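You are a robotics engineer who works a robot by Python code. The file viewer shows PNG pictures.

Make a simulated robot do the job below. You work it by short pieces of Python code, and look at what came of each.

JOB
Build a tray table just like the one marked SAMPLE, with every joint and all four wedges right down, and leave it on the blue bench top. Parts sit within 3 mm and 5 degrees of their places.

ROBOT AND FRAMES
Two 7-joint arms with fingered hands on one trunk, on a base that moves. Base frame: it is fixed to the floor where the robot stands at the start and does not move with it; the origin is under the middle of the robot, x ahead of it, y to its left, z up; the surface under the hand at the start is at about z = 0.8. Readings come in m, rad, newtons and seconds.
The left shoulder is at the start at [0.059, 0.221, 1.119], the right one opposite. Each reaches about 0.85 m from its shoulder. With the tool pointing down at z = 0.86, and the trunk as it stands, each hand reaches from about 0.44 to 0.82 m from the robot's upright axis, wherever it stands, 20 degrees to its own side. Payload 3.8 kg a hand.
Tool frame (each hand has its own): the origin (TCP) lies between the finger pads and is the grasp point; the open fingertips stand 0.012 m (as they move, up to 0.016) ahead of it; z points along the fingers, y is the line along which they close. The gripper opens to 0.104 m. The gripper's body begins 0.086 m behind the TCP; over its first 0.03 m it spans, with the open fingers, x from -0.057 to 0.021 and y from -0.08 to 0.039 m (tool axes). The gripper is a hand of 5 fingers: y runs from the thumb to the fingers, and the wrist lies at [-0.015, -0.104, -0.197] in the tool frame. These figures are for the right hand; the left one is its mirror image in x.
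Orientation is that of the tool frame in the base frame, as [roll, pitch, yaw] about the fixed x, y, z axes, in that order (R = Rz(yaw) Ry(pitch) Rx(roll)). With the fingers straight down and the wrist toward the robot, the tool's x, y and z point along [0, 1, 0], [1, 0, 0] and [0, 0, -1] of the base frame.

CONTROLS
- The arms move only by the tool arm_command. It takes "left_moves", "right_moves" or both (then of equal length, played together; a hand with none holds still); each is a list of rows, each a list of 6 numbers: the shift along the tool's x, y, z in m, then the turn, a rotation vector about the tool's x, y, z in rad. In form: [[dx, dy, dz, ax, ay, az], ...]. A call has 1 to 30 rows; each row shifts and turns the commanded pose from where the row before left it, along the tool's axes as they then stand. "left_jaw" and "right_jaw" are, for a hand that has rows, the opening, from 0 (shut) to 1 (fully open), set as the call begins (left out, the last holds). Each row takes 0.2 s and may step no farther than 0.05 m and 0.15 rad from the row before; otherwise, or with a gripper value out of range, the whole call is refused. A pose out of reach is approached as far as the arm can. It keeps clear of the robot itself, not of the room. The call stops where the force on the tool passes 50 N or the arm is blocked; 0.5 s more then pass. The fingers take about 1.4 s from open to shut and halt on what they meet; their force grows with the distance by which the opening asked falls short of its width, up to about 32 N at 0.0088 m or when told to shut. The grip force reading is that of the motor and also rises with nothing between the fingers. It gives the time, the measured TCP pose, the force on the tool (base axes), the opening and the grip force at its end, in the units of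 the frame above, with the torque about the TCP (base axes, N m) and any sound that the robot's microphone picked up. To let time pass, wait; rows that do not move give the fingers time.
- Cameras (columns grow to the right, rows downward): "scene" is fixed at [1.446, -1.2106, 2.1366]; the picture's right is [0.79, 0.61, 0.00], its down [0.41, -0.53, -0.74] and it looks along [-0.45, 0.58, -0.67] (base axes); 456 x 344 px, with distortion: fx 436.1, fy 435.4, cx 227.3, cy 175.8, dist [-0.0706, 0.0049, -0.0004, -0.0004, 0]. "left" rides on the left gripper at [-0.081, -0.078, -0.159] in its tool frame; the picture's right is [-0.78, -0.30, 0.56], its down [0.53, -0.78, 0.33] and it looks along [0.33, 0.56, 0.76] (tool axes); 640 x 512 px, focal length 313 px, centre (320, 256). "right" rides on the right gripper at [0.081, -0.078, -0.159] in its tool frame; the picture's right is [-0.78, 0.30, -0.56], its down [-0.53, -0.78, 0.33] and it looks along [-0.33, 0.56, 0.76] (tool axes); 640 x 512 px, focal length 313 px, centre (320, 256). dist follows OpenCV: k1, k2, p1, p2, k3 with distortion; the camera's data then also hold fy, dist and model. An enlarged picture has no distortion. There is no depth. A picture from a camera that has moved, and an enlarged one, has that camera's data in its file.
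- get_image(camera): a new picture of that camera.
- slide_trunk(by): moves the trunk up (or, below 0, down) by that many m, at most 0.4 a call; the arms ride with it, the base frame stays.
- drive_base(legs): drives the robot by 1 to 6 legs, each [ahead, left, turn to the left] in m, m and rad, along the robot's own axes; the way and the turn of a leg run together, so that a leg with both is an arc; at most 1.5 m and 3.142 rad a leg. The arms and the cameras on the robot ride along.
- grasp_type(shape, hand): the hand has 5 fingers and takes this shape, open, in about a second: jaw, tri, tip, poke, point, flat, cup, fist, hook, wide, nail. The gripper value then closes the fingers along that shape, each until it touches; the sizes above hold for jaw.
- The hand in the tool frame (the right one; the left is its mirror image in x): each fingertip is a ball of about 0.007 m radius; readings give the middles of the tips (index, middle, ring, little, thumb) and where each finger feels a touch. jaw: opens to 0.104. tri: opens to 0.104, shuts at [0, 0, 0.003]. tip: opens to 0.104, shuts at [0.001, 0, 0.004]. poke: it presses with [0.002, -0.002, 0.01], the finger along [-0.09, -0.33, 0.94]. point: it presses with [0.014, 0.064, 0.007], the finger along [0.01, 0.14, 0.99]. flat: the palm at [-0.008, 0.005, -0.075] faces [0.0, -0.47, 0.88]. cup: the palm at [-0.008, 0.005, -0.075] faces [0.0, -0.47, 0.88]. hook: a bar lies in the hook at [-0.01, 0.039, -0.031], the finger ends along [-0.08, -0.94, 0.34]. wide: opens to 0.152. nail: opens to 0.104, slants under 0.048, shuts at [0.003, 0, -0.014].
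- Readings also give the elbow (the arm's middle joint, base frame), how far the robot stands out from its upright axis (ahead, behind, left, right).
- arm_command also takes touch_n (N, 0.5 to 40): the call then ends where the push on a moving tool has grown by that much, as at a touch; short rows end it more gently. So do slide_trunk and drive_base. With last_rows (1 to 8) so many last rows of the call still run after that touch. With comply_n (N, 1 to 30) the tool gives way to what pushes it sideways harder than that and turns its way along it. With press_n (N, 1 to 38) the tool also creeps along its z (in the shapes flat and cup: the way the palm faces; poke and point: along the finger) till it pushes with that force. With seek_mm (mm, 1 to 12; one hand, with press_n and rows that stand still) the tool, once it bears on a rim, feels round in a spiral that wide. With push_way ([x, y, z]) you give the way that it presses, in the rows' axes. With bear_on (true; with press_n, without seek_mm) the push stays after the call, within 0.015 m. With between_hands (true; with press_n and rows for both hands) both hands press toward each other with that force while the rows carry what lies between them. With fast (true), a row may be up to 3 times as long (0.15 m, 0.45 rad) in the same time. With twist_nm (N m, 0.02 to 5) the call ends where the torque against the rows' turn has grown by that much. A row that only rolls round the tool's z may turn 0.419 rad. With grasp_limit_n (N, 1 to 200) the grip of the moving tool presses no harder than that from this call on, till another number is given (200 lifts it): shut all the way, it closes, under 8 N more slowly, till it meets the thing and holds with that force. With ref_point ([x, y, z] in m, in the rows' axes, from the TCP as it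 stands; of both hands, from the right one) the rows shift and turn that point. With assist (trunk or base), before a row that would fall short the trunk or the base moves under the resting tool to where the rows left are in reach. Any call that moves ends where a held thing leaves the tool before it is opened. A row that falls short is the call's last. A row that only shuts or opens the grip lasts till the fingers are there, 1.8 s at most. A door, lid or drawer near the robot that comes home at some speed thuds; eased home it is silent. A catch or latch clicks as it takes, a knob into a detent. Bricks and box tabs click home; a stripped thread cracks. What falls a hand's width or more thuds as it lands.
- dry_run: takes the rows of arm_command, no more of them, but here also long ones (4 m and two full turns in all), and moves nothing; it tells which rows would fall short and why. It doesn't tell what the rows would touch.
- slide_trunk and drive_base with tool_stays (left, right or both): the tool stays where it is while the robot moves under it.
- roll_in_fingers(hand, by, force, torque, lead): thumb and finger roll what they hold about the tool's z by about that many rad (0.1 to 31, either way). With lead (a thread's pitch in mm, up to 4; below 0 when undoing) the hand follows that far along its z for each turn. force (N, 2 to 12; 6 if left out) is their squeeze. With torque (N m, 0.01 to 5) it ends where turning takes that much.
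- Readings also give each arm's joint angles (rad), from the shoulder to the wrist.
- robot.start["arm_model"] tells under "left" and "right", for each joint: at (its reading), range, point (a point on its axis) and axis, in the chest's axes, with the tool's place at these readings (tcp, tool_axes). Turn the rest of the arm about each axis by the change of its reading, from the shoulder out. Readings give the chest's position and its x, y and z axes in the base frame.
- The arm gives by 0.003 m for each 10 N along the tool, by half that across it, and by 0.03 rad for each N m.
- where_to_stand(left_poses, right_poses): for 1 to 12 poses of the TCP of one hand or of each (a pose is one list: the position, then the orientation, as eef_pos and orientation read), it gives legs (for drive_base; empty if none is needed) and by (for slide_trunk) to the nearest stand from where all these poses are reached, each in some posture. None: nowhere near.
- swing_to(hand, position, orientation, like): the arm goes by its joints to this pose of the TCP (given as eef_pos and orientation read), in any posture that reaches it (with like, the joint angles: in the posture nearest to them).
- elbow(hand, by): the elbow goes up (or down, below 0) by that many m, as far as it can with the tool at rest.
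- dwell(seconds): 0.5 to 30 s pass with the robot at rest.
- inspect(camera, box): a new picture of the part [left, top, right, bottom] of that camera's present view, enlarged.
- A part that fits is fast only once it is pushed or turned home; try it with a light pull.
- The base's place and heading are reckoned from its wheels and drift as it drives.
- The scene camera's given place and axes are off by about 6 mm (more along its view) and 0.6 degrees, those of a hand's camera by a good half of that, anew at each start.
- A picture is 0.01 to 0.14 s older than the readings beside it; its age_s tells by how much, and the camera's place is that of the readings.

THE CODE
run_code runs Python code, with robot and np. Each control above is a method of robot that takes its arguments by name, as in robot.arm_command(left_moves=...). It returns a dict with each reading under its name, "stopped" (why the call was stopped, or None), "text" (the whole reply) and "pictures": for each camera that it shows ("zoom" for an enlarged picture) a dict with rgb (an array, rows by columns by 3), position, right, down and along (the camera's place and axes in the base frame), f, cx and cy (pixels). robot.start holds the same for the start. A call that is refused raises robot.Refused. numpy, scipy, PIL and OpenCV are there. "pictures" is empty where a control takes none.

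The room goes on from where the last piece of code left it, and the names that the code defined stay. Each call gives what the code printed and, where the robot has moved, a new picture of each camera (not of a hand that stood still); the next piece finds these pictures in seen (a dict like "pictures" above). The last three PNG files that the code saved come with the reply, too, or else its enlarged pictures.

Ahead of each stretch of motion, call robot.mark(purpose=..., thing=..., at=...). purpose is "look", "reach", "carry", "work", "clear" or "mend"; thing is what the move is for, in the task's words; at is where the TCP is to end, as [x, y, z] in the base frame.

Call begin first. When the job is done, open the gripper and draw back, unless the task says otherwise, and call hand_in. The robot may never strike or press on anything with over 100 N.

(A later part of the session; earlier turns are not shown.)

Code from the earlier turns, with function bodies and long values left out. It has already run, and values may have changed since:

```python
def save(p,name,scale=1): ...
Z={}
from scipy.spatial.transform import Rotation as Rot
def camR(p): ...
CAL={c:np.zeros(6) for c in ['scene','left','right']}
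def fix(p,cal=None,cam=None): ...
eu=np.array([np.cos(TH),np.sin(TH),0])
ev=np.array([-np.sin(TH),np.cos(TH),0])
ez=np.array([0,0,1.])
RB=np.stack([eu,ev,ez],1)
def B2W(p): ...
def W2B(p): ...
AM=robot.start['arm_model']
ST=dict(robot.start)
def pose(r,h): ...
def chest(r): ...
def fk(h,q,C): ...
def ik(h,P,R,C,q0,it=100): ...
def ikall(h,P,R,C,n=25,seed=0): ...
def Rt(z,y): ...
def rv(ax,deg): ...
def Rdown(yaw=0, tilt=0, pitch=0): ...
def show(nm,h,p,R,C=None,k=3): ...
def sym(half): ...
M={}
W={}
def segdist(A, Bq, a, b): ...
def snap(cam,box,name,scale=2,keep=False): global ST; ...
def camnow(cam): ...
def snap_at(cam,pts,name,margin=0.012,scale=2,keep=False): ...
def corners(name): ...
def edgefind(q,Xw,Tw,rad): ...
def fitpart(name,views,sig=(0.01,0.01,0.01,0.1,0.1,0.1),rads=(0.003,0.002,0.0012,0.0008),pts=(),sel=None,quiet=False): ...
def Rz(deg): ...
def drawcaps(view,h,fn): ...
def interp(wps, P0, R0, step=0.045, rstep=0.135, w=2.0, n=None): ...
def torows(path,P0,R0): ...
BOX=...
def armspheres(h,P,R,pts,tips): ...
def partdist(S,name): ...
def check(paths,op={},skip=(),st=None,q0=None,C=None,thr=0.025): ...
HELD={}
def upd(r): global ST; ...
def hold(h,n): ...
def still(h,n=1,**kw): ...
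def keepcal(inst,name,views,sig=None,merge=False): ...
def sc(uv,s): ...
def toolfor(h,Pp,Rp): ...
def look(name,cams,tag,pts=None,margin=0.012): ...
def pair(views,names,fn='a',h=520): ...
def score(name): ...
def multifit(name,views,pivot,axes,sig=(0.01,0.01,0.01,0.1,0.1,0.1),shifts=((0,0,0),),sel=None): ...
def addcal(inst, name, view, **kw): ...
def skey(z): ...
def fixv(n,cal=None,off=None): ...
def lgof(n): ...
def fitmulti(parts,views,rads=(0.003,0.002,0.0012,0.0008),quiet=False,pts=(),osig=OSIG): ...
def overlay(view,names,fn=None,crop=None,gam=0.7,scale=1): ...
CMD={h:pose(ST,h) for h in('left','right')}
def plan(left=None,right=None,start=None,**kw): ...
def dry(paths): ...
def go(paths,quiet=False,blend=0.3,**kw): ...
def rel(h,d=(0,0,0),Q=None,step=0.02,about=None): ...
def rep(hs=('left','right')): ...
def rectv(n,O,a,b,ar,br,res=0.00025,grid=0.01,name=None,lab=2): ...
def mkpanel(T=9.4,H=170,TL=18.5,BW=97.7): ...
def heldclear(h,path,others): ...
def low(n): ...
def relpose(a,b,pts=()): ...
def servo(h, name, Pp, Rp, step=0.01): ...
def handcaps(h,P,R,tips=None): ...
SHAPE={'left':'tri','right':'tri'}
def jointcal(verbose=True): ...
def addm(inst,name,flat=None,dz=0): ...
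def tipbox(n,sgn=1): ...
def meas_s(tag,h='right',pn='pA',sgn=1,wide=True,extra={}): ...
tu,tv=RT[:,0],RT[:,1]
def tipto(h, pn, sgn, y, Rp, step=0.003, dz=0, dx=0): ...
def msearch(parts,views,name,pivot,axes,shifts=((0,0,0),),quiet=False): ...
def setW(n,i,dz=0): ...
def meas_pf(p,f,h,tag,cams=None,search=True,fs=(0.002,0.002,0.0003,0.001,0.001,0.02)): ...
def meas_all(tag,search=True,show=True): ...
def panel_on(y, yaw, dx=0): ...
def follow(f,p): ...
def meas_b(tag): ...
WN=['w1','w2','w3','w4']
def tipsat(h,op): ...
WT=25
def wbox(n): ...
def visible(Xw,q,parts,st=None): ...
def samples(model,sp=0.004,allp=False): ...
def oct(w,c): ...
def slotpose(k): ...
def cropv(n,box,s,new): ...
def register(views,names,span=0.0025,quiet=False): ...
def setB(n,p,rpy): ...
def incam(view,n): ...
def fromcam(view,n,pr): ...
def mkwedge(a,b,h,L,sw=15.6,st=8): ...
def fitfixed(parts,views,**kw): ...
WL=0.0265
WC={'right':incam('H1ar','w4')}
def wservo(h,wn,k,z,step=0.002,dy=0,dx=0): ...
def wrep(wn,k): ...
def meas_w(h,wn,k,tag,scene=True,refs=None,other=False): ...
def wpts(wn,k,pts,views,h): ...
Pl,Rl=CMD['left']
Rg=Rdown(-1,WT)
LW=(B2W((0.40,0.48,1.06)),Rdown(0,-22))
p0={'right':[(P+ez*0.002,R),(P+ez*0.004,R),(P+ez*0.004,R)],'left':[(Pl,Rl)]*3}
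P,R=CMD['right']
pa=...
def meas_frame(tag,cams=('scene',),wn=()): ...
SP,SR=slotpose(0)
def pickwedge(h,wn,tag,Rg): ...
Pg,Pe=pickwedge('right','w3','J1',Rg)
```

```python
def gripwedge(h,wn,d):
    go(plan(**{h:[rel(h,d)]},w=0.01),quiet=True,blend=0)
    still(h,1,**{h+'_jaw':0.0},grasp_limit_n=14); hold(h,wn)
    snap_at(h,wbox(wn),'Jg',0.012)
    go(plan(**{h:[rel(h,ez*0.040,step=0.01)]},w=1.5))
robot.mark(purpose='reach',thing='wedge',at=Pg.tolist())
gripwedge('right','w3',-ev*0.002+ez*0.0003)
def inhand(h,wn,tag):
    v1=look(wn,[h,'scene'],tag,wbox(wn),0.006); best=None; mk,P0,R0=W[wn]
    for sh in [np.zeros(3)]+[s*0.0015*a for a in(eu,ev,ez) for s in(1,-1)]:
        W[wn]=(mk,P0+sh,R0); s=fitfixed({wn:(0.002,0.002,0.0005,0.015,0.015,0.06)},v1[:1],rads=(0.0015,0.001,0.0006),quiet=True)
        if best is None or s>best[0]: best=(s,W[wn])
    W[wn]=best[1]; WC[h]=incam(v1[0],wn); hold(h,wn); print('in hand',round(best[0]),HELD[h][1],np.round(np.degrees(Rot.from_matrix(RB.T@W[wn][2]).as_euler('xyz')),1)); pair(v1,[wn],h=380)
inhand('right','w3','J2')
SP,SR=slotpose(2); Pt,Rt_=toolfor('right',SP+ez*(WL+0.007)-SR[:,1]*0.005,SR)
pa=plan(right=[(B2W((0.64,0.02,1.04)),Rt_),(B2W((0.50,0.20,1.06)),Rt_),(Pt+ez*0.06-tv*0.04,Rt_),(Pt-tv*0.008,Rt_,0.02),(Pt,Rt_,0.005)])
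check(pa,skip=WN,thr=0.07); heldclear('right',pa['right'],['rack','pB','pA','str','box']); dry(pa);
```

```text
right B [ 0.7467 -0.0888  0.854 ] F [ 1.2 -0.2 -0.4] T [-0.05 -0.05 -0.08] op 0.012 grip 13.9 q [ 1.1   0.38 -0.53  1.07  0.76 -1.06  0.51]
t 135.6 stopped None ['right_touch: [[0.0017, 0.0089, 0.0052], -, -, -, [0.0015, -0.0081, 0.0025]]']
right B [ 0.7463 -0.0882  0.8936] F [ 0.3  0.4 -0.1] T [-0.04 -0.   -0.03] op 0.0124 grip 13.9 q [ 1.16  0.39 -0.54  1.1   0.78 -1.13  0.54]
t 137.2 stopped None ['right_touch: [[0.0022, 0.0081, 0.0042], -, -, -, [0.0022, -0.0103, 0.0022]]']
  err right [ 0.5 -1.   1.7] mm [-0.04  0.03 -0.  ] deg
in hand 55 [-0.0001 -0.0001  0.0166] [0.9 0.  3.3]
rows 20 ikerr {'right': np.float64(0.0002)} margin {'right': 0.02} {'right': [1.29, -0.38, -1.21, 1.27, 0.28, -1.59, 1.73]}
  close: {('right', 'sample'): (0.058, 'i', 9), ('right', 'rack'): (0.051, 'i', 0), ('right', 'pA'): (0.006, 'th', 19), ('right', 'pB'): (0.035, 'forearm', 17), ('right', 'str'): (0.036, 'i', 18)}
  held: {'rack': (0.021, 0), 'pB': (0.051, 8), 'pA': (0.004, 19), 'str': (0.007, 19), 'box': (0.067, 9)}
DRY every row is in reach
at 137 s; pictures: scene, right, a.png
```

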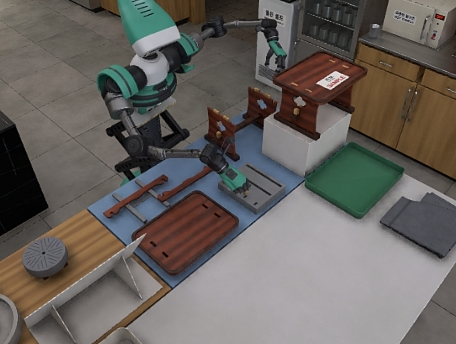

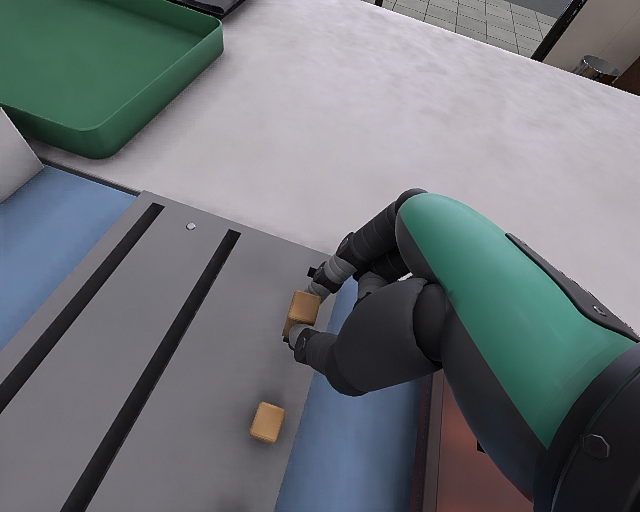

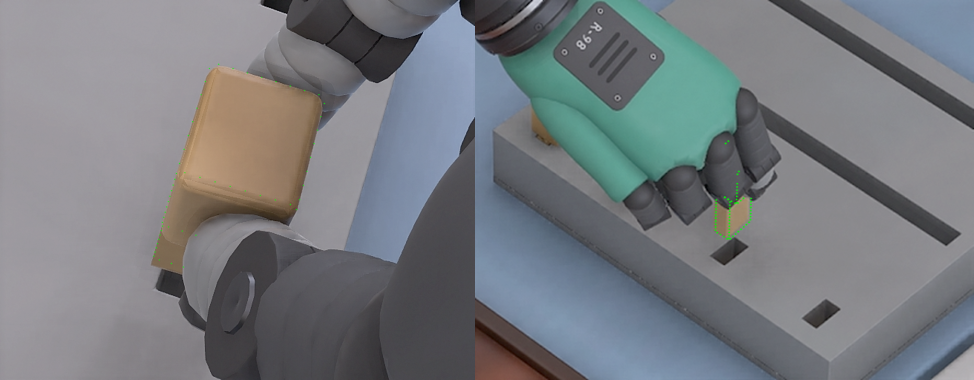

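```python
def family(h,P,R,q0,names,op=0.12,n=9,C=None):
    C=C or chest(ST); q0,_=ik(h,P,R,C,q0); out=[]
    for sg in(1,-1):
        q=q0.copy(); prev=None
        for i in range(n):
            p,r,pts,ax=fk(h,q,C); J=np.r_[np.cross(ax,p-pts).T,ax.T]; nv=np.linalg.svd(J)[2][-1]
            if prev is None: nv*=sg
            elif nv@prev<0: nv=-nv
            prev=nv; S,Nn=armspheres(h,p,r,pts,tipsat(h,op)); k=[j for j,x in enumerate(Nn) if x in('forearm','elbow','upper','wrist')]
            Xb=S[k,:3]@RB; ds={nm:round(float((partdist(S[k],nm) if nm in W else np.linalg.norm(np.maximum(np.maximum(np.array(BOX[nm][0])-Xb,Xb-np.array(BOX[nm][1])),0),axis=1)-S[k,3]).min()),3) for nm in names}
            out.append((sg*i,np.round(W2B(pts[3]),2).tolist(),np.round(q,2).tolist(),ds))
            q2,e=ik(h,P,R,C,np.clip(q+0.2*nv,*(np.array(AM[h]['range'])+[0.02,-0.02]).T))
            if e>1e-3 or np.abs(q2-q).max()<0.03: break
            q=q2
    for o in sorted(out,key=lambda t:t[0]): print(o)
family('right',Pt-ez*0.034+tv*0.005,Rt_,[1.29,-0.38,-1.21,1.27,0.28,-1.59,1.73],['pB'],n=6)
```

```text
(0, [0.3, -0.05, 1.0], [1.24, -0.38, -1.26, 1.23, 0.25, -1.53, 1.76], {'pB': 0.019})
(0, [0.3, -0.05, 1.0], [1.24, -0.38, -1.26, 1.23, 0.25, -1.53, 1.76], {'pB': 0.019})
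(1, [0.31, -0.06, 1.02], [1.34, -0.36, -1.35, 1.23, 0.38, -1.5, 1.84], {'pB': 0.027})
(2, [0.32, -0.06, 1.04], [1.44, -0.34, -1.44, 1.23, 0.5, -1.46, 1.92], {'pB': 0.037})
(3, [0.33, -0.06, 1.07], [1.54, -0.33, -1.53, 1.23, 0.62, -1.42, 1.99], {'pB': 0.048})
(4, [0.33, -0.06, 1.09], [1.64, -0.33, -1.62, 1.23, 0.74, -1.37, 2.06], {'pB': 0.059})
(5, [0.33, -0.06, 1.11], [1.74, -0.34, -1.71, 1.23, 0.86, -1.3, 2.12], {'pB': 0.07})
at 137 s; pictures: none, as the robot has not moved
```

```python
robot.mark(purpose='carry',thing='wedge',at=(Pt-ez*0.034+tv*0.005).tolist())
go(plan(right=[(B2W((0.64,0.02,1.04)),Rt_),(B2W((0.50,0.20,1.06)),Rt_),(Pt+ez*0.045-tv*0.03,Rt_)]))
print(W2B(ST['right_elbow']))
pa=plan(right=[(Pt-tv*0.006,Rt_,0.015),(Pt,Rt_,0.005)])
check({'right':pa['right']+[(Pt-ez*0.034+tv*0.005,Rt_)]},skip=WN+['pA'],thr=0.07);
```

```text
right B [0.4378 0.3096 0.9773] F [1.2 0.2 0.1] T [ 0.    0.   -0.01] op 0.0117 grip 13.8 q [ 1.78 -0.18 -1.52  1.45  0.87 -1.48  2.04]
t 140.9 stopped None ['right_touch: [[0.0024, 0.0074, 0.0041], -, -, -, [0.0041, -0.0104, 0.0022]]']
  err right [-1.7 -2.3  0.8] mm [0.04 0.03 0.54] deg
[ 0.3526 -0.0963  1.1352]
rows 8 ikerr {'right': np.float64(0.0002)} margin {'right': 0.07} {'right': [1.66, -0.33, -1.65, 1.24, 0.77, -1.34, 2.08]}
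  close: {('right', 'pB'): (0.064, 'forearm', 7), ('right', 'f1'): (0.062, 'i', 7), ('right', 'str'): (0.002, 'i', 7)}
at 141 s; pictures: scene, right
```

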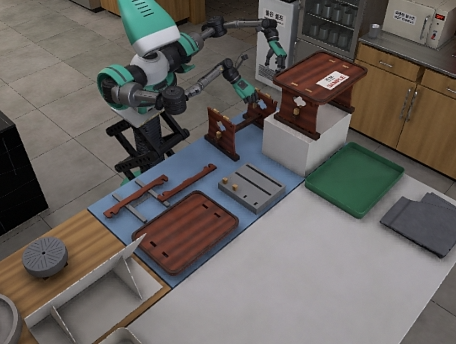

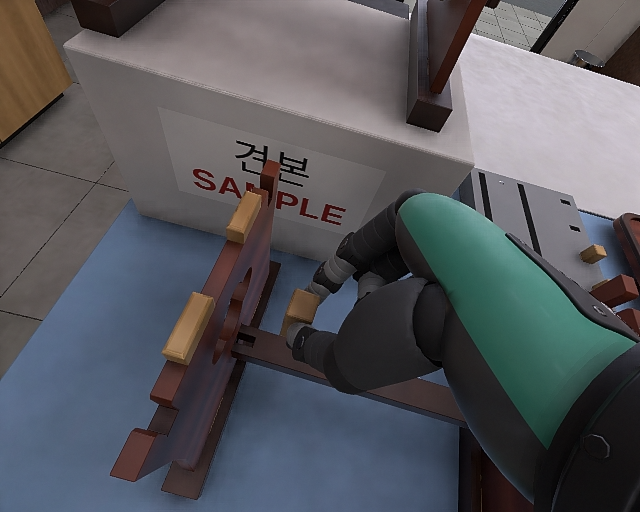

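```python
snap('right',[0,0,640,512],'J3f',2); register(['J3f'],['pA','str','f1'])
_,PS,RS=W['str']; snap_at('right',[PS+RS@[x,y,0.01] for x in(-0.015,0.015) for y in(0.105,0.14)],'J3z',0.003)
vb=look('pA',['scene'],'J3b')
fitmulti({'str':(0.001,0.001,0.0005,0.003,0.01,0.003),'pA':(0.001,0.001,0.0005,0.01,0.003,0.02),'f1':(0.001,0.001,0.0002,0.001,0.001,0.02)},['J3f','J3z']+vb,rads=(0.0015,0.001,0.0007))
_,PS,RS=W['str']; print(np.round(RS.T@(W['pA'][1]+W['pA'][2]@[0,0,0.06]-PS)*1000,1))
b=rectv('J3z',PS+RS[:,2]*0.01,-RS[:,1],RS[:,0],(-0.14,-0.10),(-0.016,0.016),0.0001,0.005); save(b,'b.png')
snap_at('right',wbox('w3'),'J3w',0.006); fromcam('J3w','w3',WC['right']); vs_=look('w3',['scene'],'J3w2',wbox('w3'),0.006)
fitfixed({'w3':(0.0007,0.0007,0.0007,0.02,0.02,0.05)},['J3w']+vs_,rads=(0.0015,0.001,0.0006)); WC['right']=incam('J3w','w3'); hold('right','w3')
w=wservo('right','w3',2,0.004,0.005,dy=-0.0035)
go(plan(right=[(w[0]+ez*0.006-tv*0.006,w[1],0.015),w],w=2))
meas_w('right','w3',2,'J4')
```

```text
reg ('right', 140.9) 306 [-2.  -1.2  2.2  1.4  0.1 -0.3]
str B [0.4343 0.2328 0.8729] rpy [-0.07  0.89 -3.3 ] [('J3f', 110, 0.12), ('J3z', 44, 0.13), ('J3bs', 147, 0.12)]
pA B [0.4422 0.3653 0.8229] rpy [ 0.08  0.02 -2.54] [('J3f', 301, 0.18), ('J3z', 36, 0.14), ('J3bs', 219, 0.14)]
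f1 B [0.4426 0.3664 0.8225] rpy [ 0.01  0.   -2.44] [('J3f', 116, 0.11), ('J3z', 19, 0.36), ('J3bs', 65, 0.12)]
  off {('right', 140.9): [-1.3, -1.2, 1.6, 1.7, -0.7, 1.3]}
[  0.1 132.7  10.2]
w3 B [0.4384 0.3169 0.9616] rpy [-0.07  0.81 -6.18] [('J3w', 66, 0.06), ('J3w2s', 106, 0.18)]
  off {('right', 140.9): [0.0, 0.0, 0.0, -0.0, 0.0, -0.0]}
right B [0.4394 0.3441 0.9295] F [-0.2  0.4 -0.3] T [-0.01 -0.04 -0.01] op 0.0117 grip 14.2 q [ 1.7  -0.29 -1.59  1.3   0.79 -1.36  2.01]
t 142.9 stopped None ['right_touch: [[0.0018, 0.0083, 0.0036], -, -, -, [0.0031, -0.01, 0.0032]]']
  err right [-1.8  0.5  0.7] mm [ 0.16  0.07 -0.06] deg
score 117 tip in slot [-2.4 -1.6  6. ] head [-2.  -1.8 32.5] rpy [0.3 0.9 0.2]
  panel at [  0.2 132.5  10.2] [ 0.1 -0.8  0.8] str [0.4344 0.2329 0.8728] [-0.  -0.4  0.8  0.  -0.1  0.5]
at 143 s; pictures: scene, right, b.png, a.png
```

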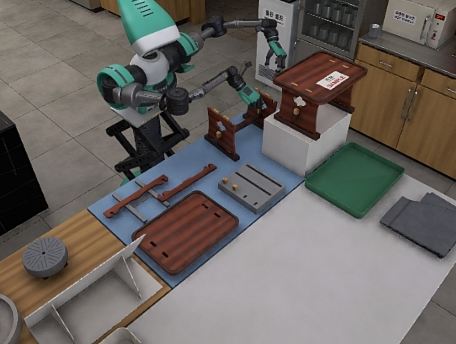

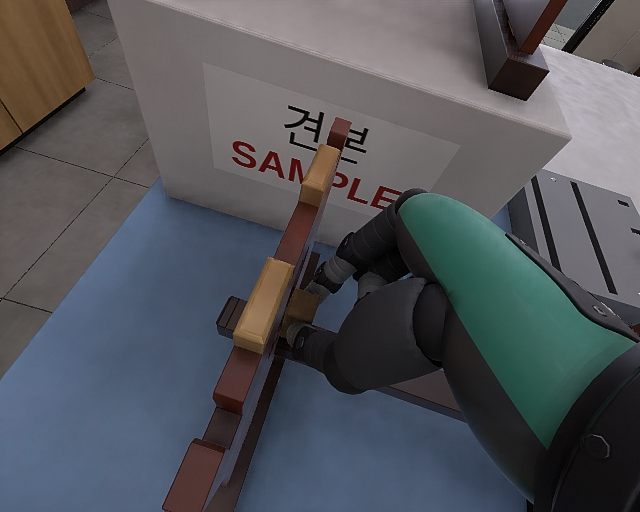

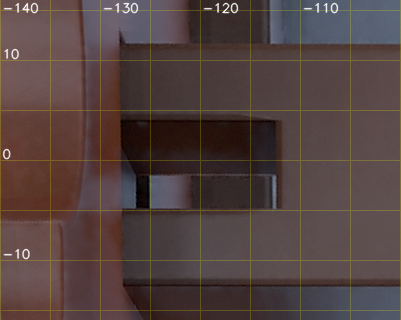

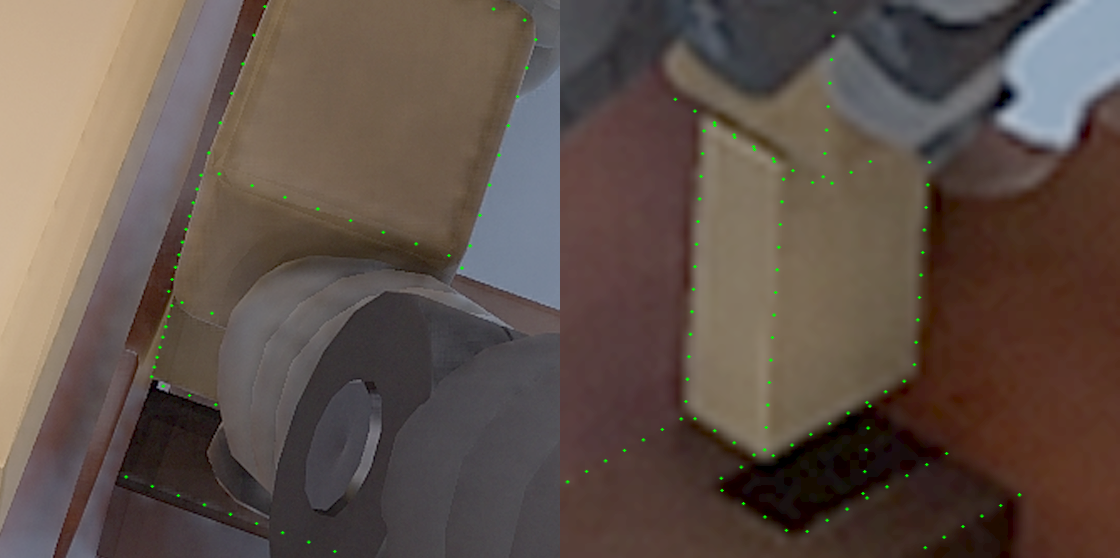

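```python
CMD['right']=(0.5*(CMD['right'][0]+pose(ST,'right')[0]),CMD['right'][1])
go(plan(right=[wservo('right','w3',2,0.002,0.0015,dy=0.0003)],w=2,rstep=0.02),blend=0)
meas_w('right','w3',2,'J5')
```

```text
right B [0.442  0.346  0.9269] F [-0.2 -0.8  0.7] T [-0.05 -0.04  0.01] op 0.0114 grip 13.7 q [ 1.7  -0.3  -1.6   1.28  0.77 -1.36  2.01]
t 144.4 stopped None ['right_touch: [[0.0022, 0.0081, 0.0039], -, -, -, [0.002, -0.0096, 0.0029]]']
  err right [ 0.4 -0.1  1.4] mm [ 0.03 -0.02  0.26] deg
score 125 tip in slot [-0.1 -0.8  2.7] head [-0.4 -0.5 29.2] rpy [-0.6 -0.5  0.6]
  panel at [ -0.4 134.2   9.9] [-0.4 -0.7  0.9] str [0.4345 0.2326 0.873 ] [-0.2 -0.9  0.7 -0.3  0.6 -0.4]
at 144 s; pictures: scene, right, a.png
```

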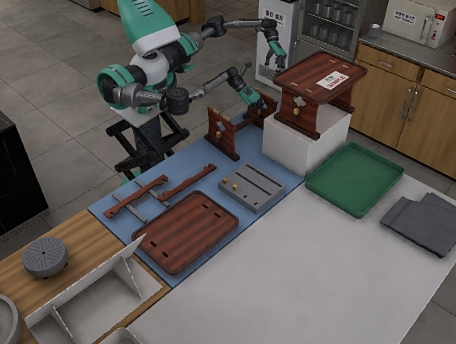

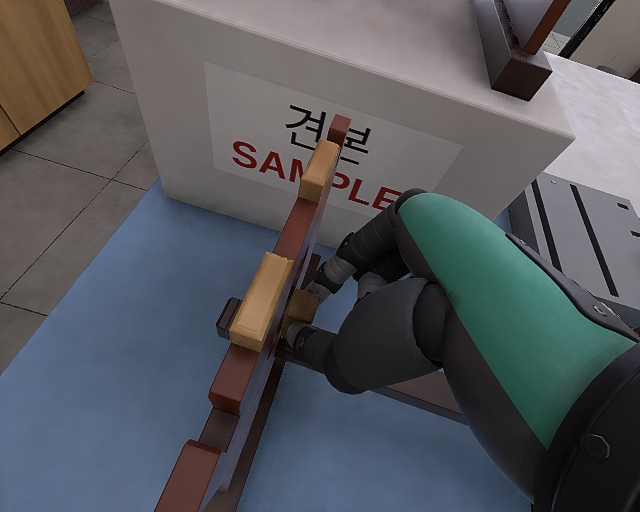

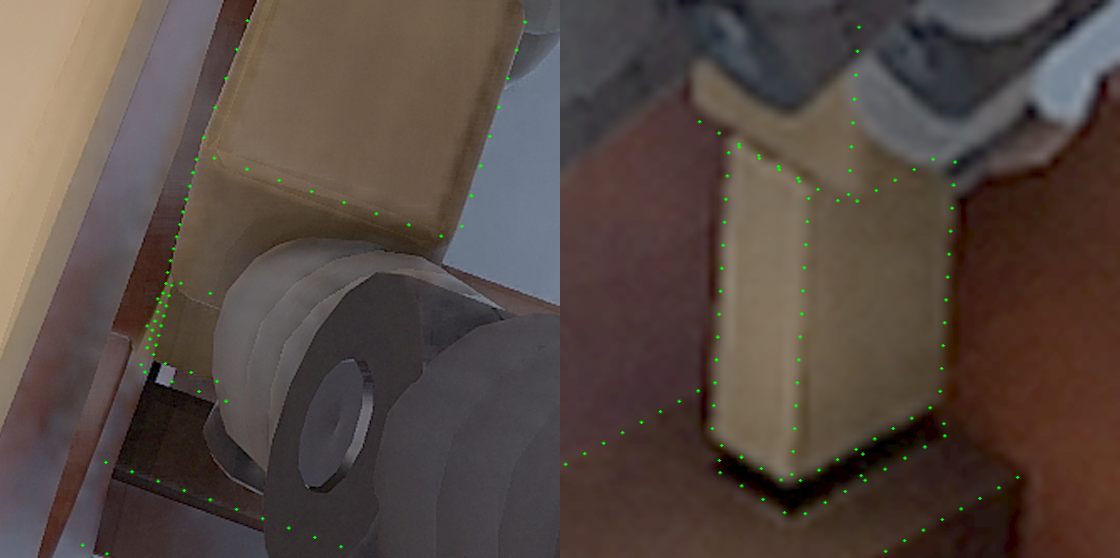

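```python
import inspect as _i
print(HELD.keys() if hasattr(HELD,'keys') else HELD)
print({k:(np.round(W2B(v[1]),4)) for k,v in W.items()})
print(SHAPE)
```

```text
dict_keys(['right'])
{'box': array([0.712, 0.381, 1.   ]), 'rack': array([ 0.7156, -0.0062,  0.8367]), 'pA': array([0.4419, 0.366 , 0.8227]), 'pB': array([0.4269, 0.0995, 0.8231]), 'f1': array([0.4426, 0.3664, 0.8225]), 'f2': array([0.4267, 0.1005, 0.8223]), 'str': array([0.4345, 0.2326, 0.873 ]), 'a1': array([ 0.5113, -0.1742,  0.8127]), 'a2': array([ 0.3874, -0.3835,  0.8194]), 'top': array([ 0.6975, -0.369 ,  0.832 ]), 'w1': array([ 0.6296, -0.0827,  0.8376]), 'w2': array([ 0.6876, -0.0827,  0.8377]), 'w3': array([0.4412, 0.3529, 0.9121]), 'w4': array([0.4261, 0.084 , 0.8833])}
{'left': 'tri', 'right': 'tip'}
at 144 s; pictures: none, as the robot has not moved
```

```python
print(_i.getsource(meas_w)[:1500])
wrep('w3',2); rep()
SP,SR=slotpose(2)
robot.mark(purpose='work',thing='wedge into the stretcher slot inside the left panel',at=[float(x) for x in CMD['right'][0]-ez*0.031])
p=plan(right=[wservo('right','w3',2,0.001,0.001,dy=0.0002),wservo('right','w3',2,-0.004,0.0015,dy=0.0002),wservo('right','w3',2,-0.029,0.004,dy=0.0002)],w=0.5)
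print(len(p['right']))
r=go(p,touch_n=7)
wrep('w3',2)
```

```text
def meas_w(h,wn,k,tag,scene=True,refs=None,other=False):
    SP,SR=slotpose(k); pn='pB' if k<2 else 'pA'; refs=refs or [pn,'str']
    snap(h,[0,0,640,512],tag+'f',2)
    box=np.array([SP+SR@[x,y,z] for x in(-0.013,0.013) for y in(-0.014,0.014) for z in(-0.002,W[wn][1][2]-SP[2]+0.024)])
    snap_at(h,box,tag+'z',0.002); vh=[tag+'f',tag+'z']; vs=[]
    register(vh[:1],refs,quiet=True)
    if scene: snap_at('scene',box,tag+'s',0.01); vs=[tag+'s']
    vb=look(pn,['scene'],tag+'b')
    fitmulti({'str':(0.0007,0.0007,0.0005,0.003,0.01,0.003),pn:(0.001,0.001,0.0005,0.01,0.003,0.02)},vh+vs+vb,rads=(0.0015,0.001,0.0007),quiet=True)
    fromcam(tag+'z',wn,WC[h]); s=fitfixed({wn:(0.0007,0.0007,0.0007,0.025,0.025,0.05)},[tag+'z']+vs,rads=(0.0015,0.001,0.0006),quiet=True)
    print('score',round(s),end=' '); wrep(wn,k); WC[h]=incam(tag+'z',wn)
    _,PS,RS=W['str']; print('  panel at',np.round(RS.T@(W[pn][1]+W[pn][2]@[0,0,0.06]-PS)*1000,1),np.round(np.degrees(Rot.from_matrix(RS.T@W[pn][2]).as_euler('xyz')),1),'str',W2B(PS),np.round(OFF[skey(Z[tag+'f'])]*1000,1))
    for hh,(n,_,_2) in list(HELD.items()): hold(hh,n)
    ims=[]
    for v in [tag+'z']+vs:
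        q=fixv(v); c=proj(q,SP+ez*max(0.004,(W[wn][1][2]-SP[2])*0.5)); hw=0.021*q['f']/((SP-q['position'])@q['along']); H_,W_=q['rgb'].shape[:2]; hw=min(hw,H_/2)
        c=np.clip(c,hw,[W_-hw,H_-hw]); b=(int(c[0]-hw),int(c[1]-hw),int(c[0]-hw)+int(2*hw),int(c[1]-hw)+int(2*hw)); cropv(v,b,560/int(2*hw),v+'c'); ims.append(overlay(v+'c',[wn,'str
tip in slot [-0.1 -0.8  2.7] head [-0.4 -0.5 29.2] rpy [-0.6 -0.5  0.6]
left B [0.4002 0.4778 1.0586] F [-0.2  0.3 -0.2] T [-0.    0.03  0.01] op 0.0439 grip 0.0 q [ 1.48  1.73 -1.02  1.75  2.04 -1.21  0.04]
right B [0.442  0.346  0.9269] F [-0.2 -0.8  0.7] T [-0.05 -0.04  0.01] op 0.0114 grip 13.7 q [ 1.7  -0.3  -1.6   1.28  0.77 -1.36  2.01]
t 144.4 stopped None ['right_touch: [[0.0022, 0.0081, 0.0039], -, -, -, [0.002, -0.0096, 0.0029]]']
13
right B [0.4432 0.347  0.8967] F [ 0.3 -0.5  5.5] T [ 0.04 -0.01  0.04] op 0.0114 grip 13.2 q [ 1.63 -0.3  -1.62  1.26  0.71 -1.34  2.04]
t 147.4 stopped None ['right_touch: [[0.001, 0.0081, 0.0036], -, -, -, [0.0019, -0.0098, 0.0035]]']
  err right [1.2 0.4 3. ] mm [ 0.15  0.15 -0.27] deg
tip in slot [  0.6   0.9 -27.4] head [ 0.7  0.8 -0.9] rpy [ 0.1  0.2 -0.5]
at 147 s; pictures: scene, right
```

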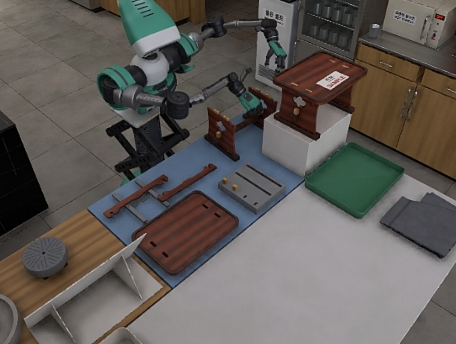

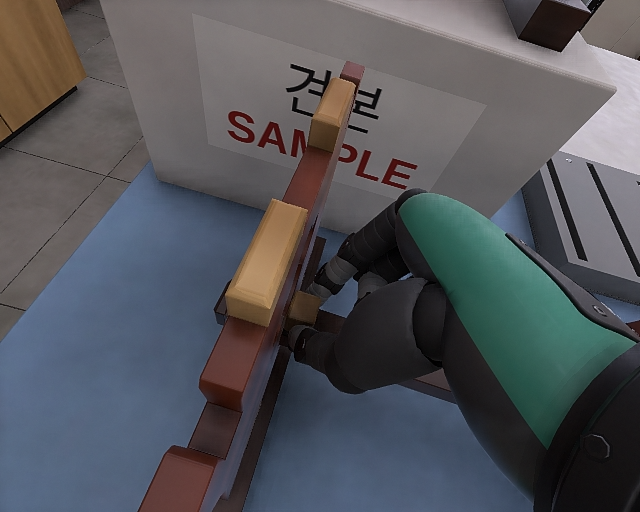

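```python
meas_w('right','w3',2,'K3')
```

```text
score 56 tip in slot [ -0.2   0.6 -25.5] head [-0.2  0.   1. ] rpy [ 1.1 -0.2  1.2]
  panel at [ -0.2 133.6  10.2] [-0.4 -1.1  0.8] str [0.4348 0.2323 0.8727] [-0.5 -0.4  1.4  0.5 -0.9  0. ]
at 147 s; pictures: a.png
```

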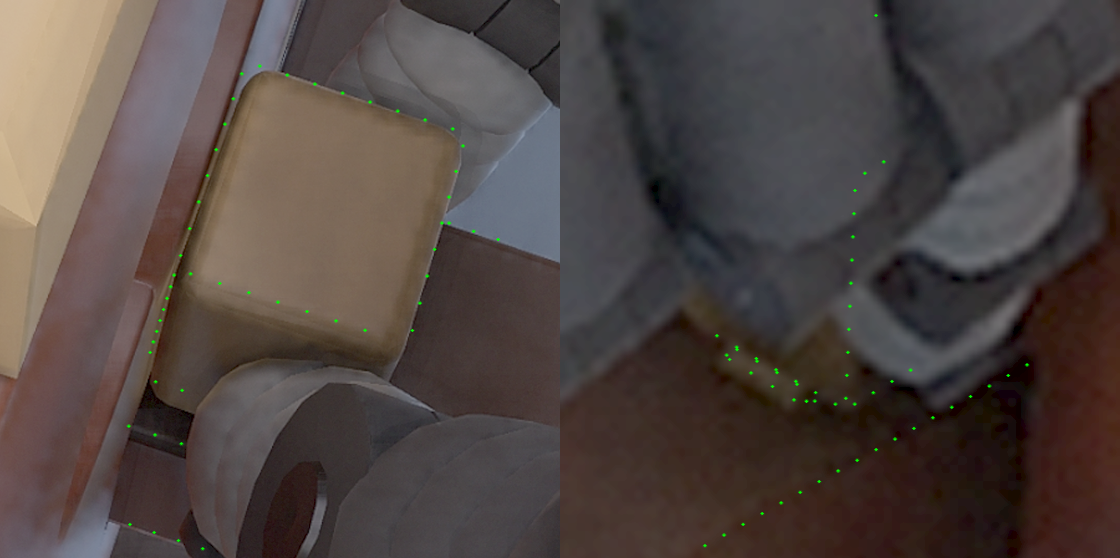

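```python
robot.mark(purpose='work',thing='press the wedge right down',at=[float(x) for x in CMD['right'][0]-ez*0.002])
z0=pose(ST,'right')[0][2]
r=go(plan(right=[rel('right',-ez*0.0022,step=0.0008)],w=0.01),blend=0,touch_n=5)
print('sank',(z0-pose(ST,'right')[0][2])*1000)
print(BOX)
```

```text
right B [0.4416 0.3454 0.8955] F [ 2.8 -0.3  8.7] T [0.03 0.03 0.02] op 0.0115 grip 13.9 q [ 1.62 -0.3  -1.62  1.27  0.7  -1.34  2.04]
t 148.6 stopped None ['right_touch: [[0.0025, 0.0085, 0.0046], -, -, -, [0.0017, -0.0096, 0.0031]]']
  err right [-1.2 -1.4  1.9] mm [ 0.26 -0.13  0.02] deg
sank 1.2000000000000899
{'bench': ((0.293, -0.58, 0.7), (0.85, 0.58, 0.8005)), 'box': ((0.588, 0.21, 0.8), (0.836, 0.55, 1.0)), 'sample': ((0.6, 0.205, 1.0), (0.865, 0.575, 1.215)), 'rack': ((0.608, -0.1, 0.8), (0.827, 0.089, 0.838)), 'div': ((0.55, -1.0, 0.8), (0.95, -0.585, 1.0))}
at 149 s; pictures: scene
```

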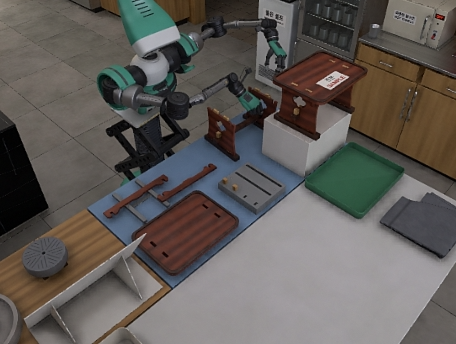

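```python
print(np.round(AM['right']['range'],2)); print(np.round(AM['left']['range'],2))
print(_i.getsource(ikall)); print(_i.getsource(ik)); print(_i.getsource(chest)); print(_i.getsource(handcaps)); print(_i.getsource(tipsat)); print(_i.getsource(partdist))
C=chest(ST); print(C)
print(M['apron'].keys() if hasattr(M['apron'],'keys') else type(M['apron']))
print(W['a1'][0], np.round(RB.T@W['a1'][2],3), np.round(RB.T@W['a2'][2],3))
```

```text
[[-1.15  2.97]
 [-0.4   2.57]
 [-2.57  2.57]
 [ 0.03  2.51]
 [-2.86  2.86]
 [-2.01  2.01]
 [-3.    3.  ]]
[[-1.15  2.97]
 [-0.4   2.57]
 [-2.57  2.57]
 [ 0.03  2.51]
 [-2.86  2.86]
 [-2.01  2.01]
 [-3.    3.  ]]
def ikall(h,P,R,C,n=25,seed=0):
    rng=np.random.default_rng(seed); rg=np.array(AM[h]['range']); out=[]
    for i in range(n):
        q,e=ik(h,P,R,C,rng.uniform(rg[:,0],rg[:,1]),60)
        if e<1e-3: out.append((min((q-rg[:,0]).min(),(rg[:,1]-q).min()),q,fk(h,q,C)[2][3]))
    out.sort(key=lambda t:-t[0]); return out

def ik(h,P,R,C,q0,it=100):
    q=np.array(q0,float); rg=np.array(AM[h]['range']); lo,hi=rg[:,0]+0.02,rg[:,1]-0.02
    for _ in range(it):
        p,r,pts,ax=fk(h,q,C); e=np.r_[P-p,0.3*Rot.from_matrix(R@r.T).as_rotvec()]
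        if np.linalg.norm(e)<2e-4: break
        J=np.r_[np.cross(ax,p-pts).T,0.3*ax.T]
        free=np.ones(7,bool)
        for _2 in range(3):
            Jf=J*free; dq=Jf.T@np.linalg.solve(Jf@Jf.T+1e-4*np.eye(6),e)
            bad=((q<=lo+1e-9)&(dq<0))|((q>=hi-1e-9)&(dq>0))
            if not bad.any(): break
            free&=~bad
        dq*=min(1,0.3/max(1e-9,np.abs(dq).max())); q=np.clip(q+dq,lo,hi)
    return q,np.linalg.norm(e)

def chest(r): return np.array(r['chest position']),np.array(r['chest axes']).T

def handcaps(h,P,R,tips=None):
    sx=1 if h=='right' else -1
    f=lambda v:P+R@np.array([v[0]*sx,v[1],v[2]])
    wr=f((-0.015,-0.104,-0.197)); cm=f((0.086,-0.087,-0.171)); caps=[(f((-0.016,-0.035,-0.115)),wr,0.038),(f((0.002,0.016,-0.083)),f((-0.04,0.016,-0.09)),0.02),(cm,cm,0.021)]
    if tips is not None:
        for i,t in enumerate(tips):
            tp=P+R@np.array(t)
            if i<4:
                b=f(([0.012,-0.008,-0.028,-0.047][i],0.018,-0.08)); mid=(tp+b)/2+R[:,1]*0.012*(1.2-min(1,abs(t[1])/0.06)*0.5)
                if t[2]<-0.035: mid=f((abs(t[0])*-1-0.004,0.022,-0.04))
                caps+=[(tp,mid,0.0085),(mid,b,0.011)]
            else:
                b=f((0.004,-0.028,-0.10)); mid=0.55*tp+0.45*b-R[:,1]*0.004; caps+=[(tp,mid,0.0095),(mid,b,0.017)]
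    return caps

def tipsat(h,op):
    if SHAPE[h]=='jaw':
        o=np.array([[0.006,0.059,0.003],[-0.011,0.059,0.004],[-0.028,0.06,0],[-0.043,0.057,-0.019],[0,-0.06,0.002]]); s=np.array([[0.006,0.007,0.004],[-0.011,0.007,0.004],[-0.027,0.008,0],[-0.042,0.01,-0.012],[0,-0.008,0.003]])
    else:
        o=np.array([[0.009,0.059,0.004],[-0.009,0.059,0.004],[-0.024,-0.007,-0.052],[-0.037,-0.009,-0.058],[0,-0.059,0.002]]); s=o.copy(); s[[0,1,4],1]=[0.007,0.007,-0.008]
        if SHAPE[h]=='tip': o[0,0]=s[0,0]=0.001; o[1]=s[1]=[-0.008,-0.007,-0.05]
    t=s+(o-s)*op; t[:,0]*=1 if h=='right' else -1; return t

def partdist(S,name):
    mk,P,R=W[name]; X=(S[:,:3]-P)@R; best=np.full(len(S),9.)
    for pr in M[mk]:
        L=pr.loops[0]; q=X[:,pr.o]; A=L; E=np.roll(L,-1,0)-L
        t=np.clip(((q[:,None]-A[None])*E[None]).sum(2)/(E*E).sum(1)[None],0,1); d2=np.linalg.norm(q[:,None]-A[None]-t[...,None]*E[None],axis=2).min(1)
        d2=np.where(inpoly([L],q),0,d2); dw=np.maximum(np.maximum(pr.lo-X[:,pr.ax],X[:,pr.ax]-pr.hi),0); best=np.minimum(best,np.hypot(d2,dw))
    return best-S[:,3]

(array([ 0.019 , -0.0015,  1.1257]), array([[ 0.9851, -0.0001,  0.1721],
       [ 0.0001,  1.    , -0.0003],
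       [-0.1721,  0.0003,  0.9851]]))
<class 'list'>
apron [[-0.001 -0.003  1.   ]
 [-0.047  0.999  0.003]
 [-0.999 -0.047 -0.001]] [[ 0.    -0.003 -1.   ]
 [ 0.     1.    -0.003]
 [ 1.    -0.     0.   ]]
at 149 s; pictures: none, as the robot has not moved
```

```python
print([ (pr.ax,pr.lo,pr.hi,np.round(pr.loops[0]*1000,1).tolist()) for pr in M['apron']])
print([ (pr.ax,pr.lo,pr.hi,np.round(pr.loops[0]*1000,1).tolist()) for pr in M[W['pA'][0]]])
C=chest(ST)
def Rlev(yaw,up=True): 
    # level hand; yaw: heading of tool z in the bench frame
    return RB@rv(ez,yaw)@Rt([1,0,0],[0,0,1 if up else -1])
for nm,p in (('far',(0.507,0.2285,0.985)),('near',(0.363,0.237,0.985))):
  for h in('right','left'):
    for up in(True,False):
      for yaw in ((0,30) if h=='right' else (0,-30)):
        o=ikall(h,B2W(p),Rlev(yaw-3.3,up),C,16)
        print(nm,h,'fingers up' if up else 'thumb up',yaw,'n',len(o))
        for m,q,e in o[:2]: print('      m %.2f'%m,np.round(q,2),'elbow',np.round(W2B(e),2))
```

```text
[(0, -0.005, 0.005, [[160.0, 0.0], [160.0, -31.0], [151.0, -40.0], [141.5, -40.0], [140.2, -38.0], [140.2, -20.0], [129.8, -20.0], [129.8, -38.0], [128.5, -40.0], [113.0, -40.0], [95.0, -26.0], [30.0, -26.0], [15.0, -32.0], [-15.0, -32.0], [-30.0, -26.0], [-95.0, -26.0], [-113.0, -40.0], [-128.5, -40.0], [-129.8, -38.0], [-129.8, -20.0], [-140.2, -20.0], [-140.2, -38.0], [-141.5, -40.0], [-151.0, -40.0], [-160.0, -31.0], [-160.0, 0.0]])]
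[(1, -0.0047, 0.0047, [[97.7, 0.0], [87.7, 69.0], [87.7, 114.0], [93.6, 170.0], [79.3, 170.0], [77.8, 168.0], [77.8, 150.0], [66.3, 150.0], [66.3, 168.0], [64.8, 170.0], [-64.8, 170.0], [-66.3, 168.0], [-66.3, 150.0], [-77.8, 150.0], [-77.8, 168.0], [-79.3, 170.0], [-93.6, 170.0], [-87.7, 114.0], [-87.7, 69.0], [-97.7, 0.0]]), (1, -0.004900000000000001, 0.004900000000000001, [[-50.0, 170.0], [-20.0, 170.0], [-20.0, 181.0], [-50.0, 181.0]]), (1, -0.004900000000000001, 0.004900000000000001, [[20.0, 170.0], [50.0, 170.0], [50.0, 181.0], [20.0, 181.0]]), (1, -0.004900000000000001, 0.004900000000000001, [[-70.0, -18.5], [-40.0, -18.5], [-40.0, 0.0], [-70.0, 0.0]]), (1, -0.004900000000000001, 0.004900000000000001, [[40.0, -18.5], [70.0, -18.5], [70.0, 0.0], [40.0, 0.0]])]
far right fingers up 0 n 0
far right fingers up 30 n 0
far right thumb up 0 n 2
      m 0.02 [ 1.15 -0.38 -1.18  1.34 -0.14 -1.85 -1.86] elbow [ 0.29 -0.06  0.98]
      m 0.02 [ 1.15 -0.38 -1.18  1.34 -0.14 -1.85 -1.86] elbow [ 0.29 -0.06  0.98]
far right thumb up 30 n 5
      m 0.34 [ 2.2  -0.06 -2.01  1.76 -2.23  1.04  1.83] elbow [ 0.34 -0.14  1.24]
      m 0.06 [ 1.35  0.04 -1.34  1.76 -2.81  1.51  1.18] elbow [ 0.35 -0.17  1.01]
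far left fingers up 0 n 5
      m 0.44 [ 1.23  1.11 -1.78  2.07 -1.42 -1.41  2.3 ] elbow [0.14 0.49 1.04]
      m 0.44 [-0.    0.54 -0.3   2.07 -2.22 -0.59  2.55] elbow [0.   0.36 0.86]
far left fingers up -30 n 8
      m 0.59 [ 0.09  0.19  0.13  1.87 -0.68  0.79  1.24] elbow [0.03 0.28 0.83]
      m 0.50 [ 0.1   0.12  0.17  1.87  2.37 -0.83 -1.84] elbow [0.04 0.27 0.83]
far left thumb up 0 n 5
      m 0.10 [ 1.87  1.21 -1.81  2.41 -2.53  1.08  1.33] elbow [0.13 0.5  1.13]
      m 0.10 [-0.55  2.19  0.58  2.41 -2.54  0.86  1.7 ] elbow [0.15 0.47 1.24]
far left thumb up -30 n 9
      m 0.25 [ 1.79  1.44 -1.72  2.26 -1.83  0.58  0.25] elbow [0.07 0.52 1.12]
      m 0.25 [ 0.46  1.17 -0.27  2.26 -1.93  0.92  0.09] elbow [0.06 0.5  1.01]
near right fingers up 0 n 0
near right fingers up 30 n 0
near right thumb up 0 n 0
near right thumb up 30 n 3
      m 0.22 [ 2.06 -0.18 -1.78  1.98  0.85 -1.49 -1.18] elbow [ 0.34 -0.1   1.2 ]
      m 0.02 [ 0.37 -0.38 -1.18  1.98 -0.62 -1.69 -2.59] elbow [ 0.13 -0.07  0.87]
near left fingers up 0 n 4
      m 0.03 [-0.58 -0.37  0.19  2.42  2.38 -0.81 -2.3 ] elbow [-0.12  0.11  0.9 ]
      m 0.02 [-0.58 -0.38  0.19  2.42 -0.77  0.81  0.85] elbow [-0.12  0.1   0.9 ]
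near left fingers up -30 n 7
      m 0.27 [-0.37  0.03  0.37  2.25  2.45 -0.99 -1.82] elbow [-0.1   0.23  0.86]
      m 0.23 [-0.28 -0.17  0.45  2.24 -0.89  1.13  1.48] elbow [-0.07  0.18  0.85]
near left thumb up 0 n 0
near left thumb up -30 n 0
at 149 s; pictures: none, as the robot has not moved
```

```python
C=chest(ST)
def Cshift(du=0,dv=0,dth=0,dz=0):
    Q=rv(ez,dth); return (Q@C[0]+eu*du+ev*dv+ez*dz, Q@C[1])
for nm,p,h,up,yaws in (('far',(0.507,0.2285,0.9765),'left',True,(-10,)),('near',(0.363,0.237,0.9765),'left',True,(-12,)),('far',(0.507,0.2285,0.9765),'right',False,(12,)),('near',(0.363,0.237,0.9765),'right',False,(0,12))):
  for yaw in yaws:
    for sh in ((0,0,0),(-0.15,0,0),(-0.15,0.233,-6.5),(-0.2,0.4,-6.5)):
        o=ikall(h,B2W(p),Rlev(yaw-3.3,up),Cshift(*sh),14)
        print(nm,h,'fingers up' if up else 'thumb up',yaw,'base',sh,'n',len(o))
        for m,q,e in o[:2]: print('      m %.2f'%m,np.round(q,2),'elbow',np.round(W2B(e),2))
for t in(0,-10,-15): show('a1 pick %d'%t,'left',(0.495,-0.174,0.8127),Rdown(0,t),C,2)
print(ST['text'])
```

```text
far left fingers up -10 base (0, 0, 0) n 5
      m 0.44 [ 1.53  1.11 -2.13  2.01 -1.47 -1.43  2.55] elbow [0.15 0.49 1.07]
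      m 0.25 [-0.02 -0.15  0.17  2.01  2.26 -0.66 -2.12] elbow [0.01 0.18 0.83]
far left fingers up -10 base (-0.15, 0, 0) n 6
      m 0.29 [ 0.47 -0.11  0.16  1.44 -0.81  0.66  0.86] elbow [-0.    0.21  0.85]
      m 0.24 [ 0.48 -0.16  0.21  1.44  2.25 -0.69 -2.24] elbow [0.   0.2  0.85]
far left fingers up -10 base (-0.15, 0.233, -6.5) n 3
      m 0.68 [ 0.73  0.28 -0.91  1.44 -1.91 -0.8   2.31] elbow [0.08 0.51 0.89]
      m 0.03 [ 0.39 -0.37 -0.1   1.44 -0.48  0.53  0.17] elbow [-0.01  0.35  0.86]
far left fingers up -10 base (-0.2, 0.4, -6.5) n 1
      m 0.02 [ 1.1  -0.38 -0.98  0.43 -2.07 -1.01  2.55] elbow [0.08 0.49 0.98]
near left fingers up -12 base (0, 0, 0) n 6
      m 0.16 [-0.49 -0.25  0.3   2.35  2.36 -0.9  -2.06] elbow [-0.11  0.15  0.88]
      m 0.04 [-0.45 -0.36  0.35  2.35 -0.9   0.99  1.17] elbow [-0.09  0.12  0.88]
near left fingers up -12 base (-0.15, 0, 0) n 9
      m 0.36 [ 1.6   1.1  -2.2   1.97 -1.48 -1.43  2.63] elbow [0.   0.49 1.08]
      m 0.30 [ 0.01 -0.1   0.19  1.98  2.28 -0.68 -2.08] elbow [-0.13  0.2   0.83]
near left fingers up -12 base (-0.15, 0.233, -6.5) n 3
      m 0.55 [ 0.33  0.45 -0.85  1.97 -1.96 -0.78  2.11] elbow [-0.03  0.56  0.85]
      m 0.02 [-0.15 -0.38 -0.24  1.97 -0.75  0.55  0.39] elbow [-0.15  0.34  0.86]
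near left fingers up -12 base (-0.2, 0.4, -6.5) n 1
      m 0.23 [ 0.45 -0.18 -0.82  1.4  -2.33 -0.72  2.18] elbow [-0.04  0.55  0.85]
far right thumb up 12 base (0, 0, 0) n 2
      m 0.02 [ 0.82 -0.38 -0.99  1.55 -0.43 -1.67 -2.25] elbow [ 0.24 -0.06  0.92]
      m 0.02 [ 0.82 -0.38 -0.99  1.55  2.72  1.67  0.89] elbow [ 0.24 -0.06  0.92]
far right thumb up 12 base (-0.15, 0, 0) n 4
      m 0.16 [ 1.89 -0.24 -1.92  1.01 -2.2   1.09  1.51] elbow [ 0.2  -0.09  1.15]
      m 0.06 [ 1.48 -0.22 -1.32  1.01 -2.81  1.3   1.2 ] elbow [ 0.19 -0.09  1.05]
far right thumb up 12 base (-0.15, 0.233, -6.5) n 3
      m 0.29 [ 1.59  0.45 -1.5   1.71 -2.58  1.22  1.26] elbow [ 0.18 -0.09  1.08]
      m 0.02 [ 0.64 -0.38 -0.31  1.71  2.78  1.35  0.12] elbow [0.05 0.13 0.89]
far right thumb up 12 base (-0.2, 0.4, -6.5) n 6
      m 0.28 [ 2.2   0.68 -2.28  1.7  -2.29  0.61  1.4 ] elbow [0.08 0.01 1.21]
      m 0.11 [ 0.88  0.43 -0.49  1.7  -2.75  1.25  0.39] elbow [0.06 0.07 0.93]
near right thumb up 0 base (0, 0, 0) n 0
near right thumb up 0 base (-0.15, 0, 0) n 2
      m 0.02 [ 1.22 -0.38 -1.24  1.28 -0.04 -1.81 -1.78] elbow [ 0.15 -0.05  1.  ]
      m 0.02 [ 1.22 -0.38 -1.24  1.28 -0.04 -1.81 -1.79] elbow [ 0.15 -0.05  1.  ]
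near right thumb up 0 base (-0.15, 0.233, -6.5) n 4
      m 0.42 [ 2.31  0.16 -2.11  2.09 -2.18  1.32  2.15] elbow [ 0.16 -0.01  1.26]
      m 0.09 [ 0.67  0.   -0.88  2.09  2.77  1.82  0.78] elbow [0.06 0.03 0.87]
near right thumb up 0 base (-0.2, 0.4, -6.5) n 6
      m 0.26 [ 1.73  0.95 -1.68  2.25 -2.58  1.35  1.51] elbow [ 0.05 -0.04  1.11]
      m 0.12 [-0.71  2.45  0.73  2.25 -2.44  1.06  1.93] elbow [0.06 0.01 1.25]
near right thumb up 12 base (0, 0, 0) n 1
      m 0.02 [ 2.02 -0.38 -1.78  1.74  0.97 -1.7  -1.03] elbow [ 0.32 -0.05  1.18]
near right thumb up 12 base (-0.15, 0, 0) n 2
      m 0.02 [ 0.88 -0.38 -1.01  1.49 -0.37 -1.66 -2.21] elbow [ 0.1  -0.06  0.93]
      m 0.02 [ 0.88 -0.38 -1.01  1.49  2.77  1.66  0.94] elbow [ 0.1  -0.06  0.93]
near right thumb up 12 base (-0.15, 0.233, -6.5) n 3
      m 0.31 [ 2.26  0.34 -2.11  2.2  -2.36  1.21  1.99] elbow [ 0.16 -0.06  1.25]
      m 0.04 [ 0.22 -0.36 -0.61  2.2   2.58  1.5   0.13] elbow [-0.05  0.13  0.85]
near right thumb up 12 base (-0.2, 0.4, -6.5) n 5
      m 0.23 [ 2.18  1.02 -2.16  2.28 -2.52  0.97  1.51] elbow [ 0.02 -0.06  1.18]
      m 0.23 [-0.64  2.31  0.64  2.28 -2.54  0.83  1.76] elbow [ 0.03 -0.03  1.24]
a1 pick 0 left z_b [ 0.  0. -1.] n 5
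    m 0.16 [ 1.3  -0.24 -1.47  1.26 -2.67  1.49 -1.78] elbow [0.31 0.12 1.  ]
    m 0.16 [ 1.3  -0.24 -1.46  1.26 -2.68  1.49 -1.78] elbow [0.31 0.12 1.  ]
a1 pick -10 left z_b [-0.     -0.1736 -0.9848] n 4
    m 0.24 [ 1.72 -0.17 -1.89  1.4   0.9  -1.11  1.78] elbow [0.34 0.14 1.1 ]
    m 0.13 [ 1.21 -0.13 -1.39  1.4  -2.73  1.39 -1.74] elbow [0.31 0.15 0.98]
a1 pick -15 left z_b [ 0.     -0.2588 -0.9659] n 4
    m 0.30 [ 1.68 -0.1  -1.85  1.45  0.82 -1.07  1.83] elbow [0.34 0.16 1.09]
    m 0.10 [ 1.16 -0.08 -1.36  1.45 -2.76  1.34 -1.72] elbow [0.3  0.17 0.97]
time: 148.6
left_eef_pos: [0.4508, 0.4308, 1.0593]
left_orientation: [3.139, 0.38, 1.453]
left_contact_force: [-0.4, 0.5, -0.1]
left_ft_torque: [0.0, 0.02, 0.03]
left_opening: 0.0439
left_grip_force: 0.0
left_shape: tri
left_fingertips: [[-0.0085, 0.0297, 0.0044], [0.0092, 0.0292, 0.0033], [0.0247, -0.0073, -0.0557], [0.0359, -0.0078, -0.0621], [-0.0002, -0.0303, 0.0032]]
left_joint angles: [1.485, 1.726, -1.012, 1.745, 2.037, -1.22, 0.045]
left_elbow: [0.043, 0.5144, 1.1377]
right_eef_pos: [0.4779, 0.2932, 0.8955]
right_orientation: [3.121, -0.433, 1.371]
right_contact_force: [2.8, -0.6, 8.7]
right_ft_torque: [0.03, 0.03, 0.02]
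right_opening: 0.0115
right_grip_force: 13.9
right_shape: tip
right_fingertips: [[0.0024, 0.0123, 0.0034], [-0.009, -0.0024, -0.0595], [-0.0252, -0.0047, -0.065], [-0.0376, -0.0055, -0.0704], [0.0011, -0.0148, 0.0027]]
right_touch: [[0.0025, 0.0085, 0.0046], -, -, -, [0.0017, -0.0096, 0.0031]]
right_joint angles: [1.623, -0.3, -1.62, 1.272, 0.703, -1.34, 2.042]
right_elbow: [0.3271, -0.1061, 1.0829]
right joints allow a turn about the tool's z of: [0.175, -2.443]
trunk travel left (down, up): [-0.2, 0.256]
robot x, y, heading: [-0.0017, 0.0015, 0.004]
stands out: [0.519, 0.316, 0.579, 0.3]
chest position: [0.019, -0.0015, 1.1257]
chest axes: [[0.9851, 0.0001, -0.1721], [-0.0001, 1.0, 0.0003], [0.1721, -0.0003, 0.9851]]
at 149 s; pictures: none, as the robot has not moved
```

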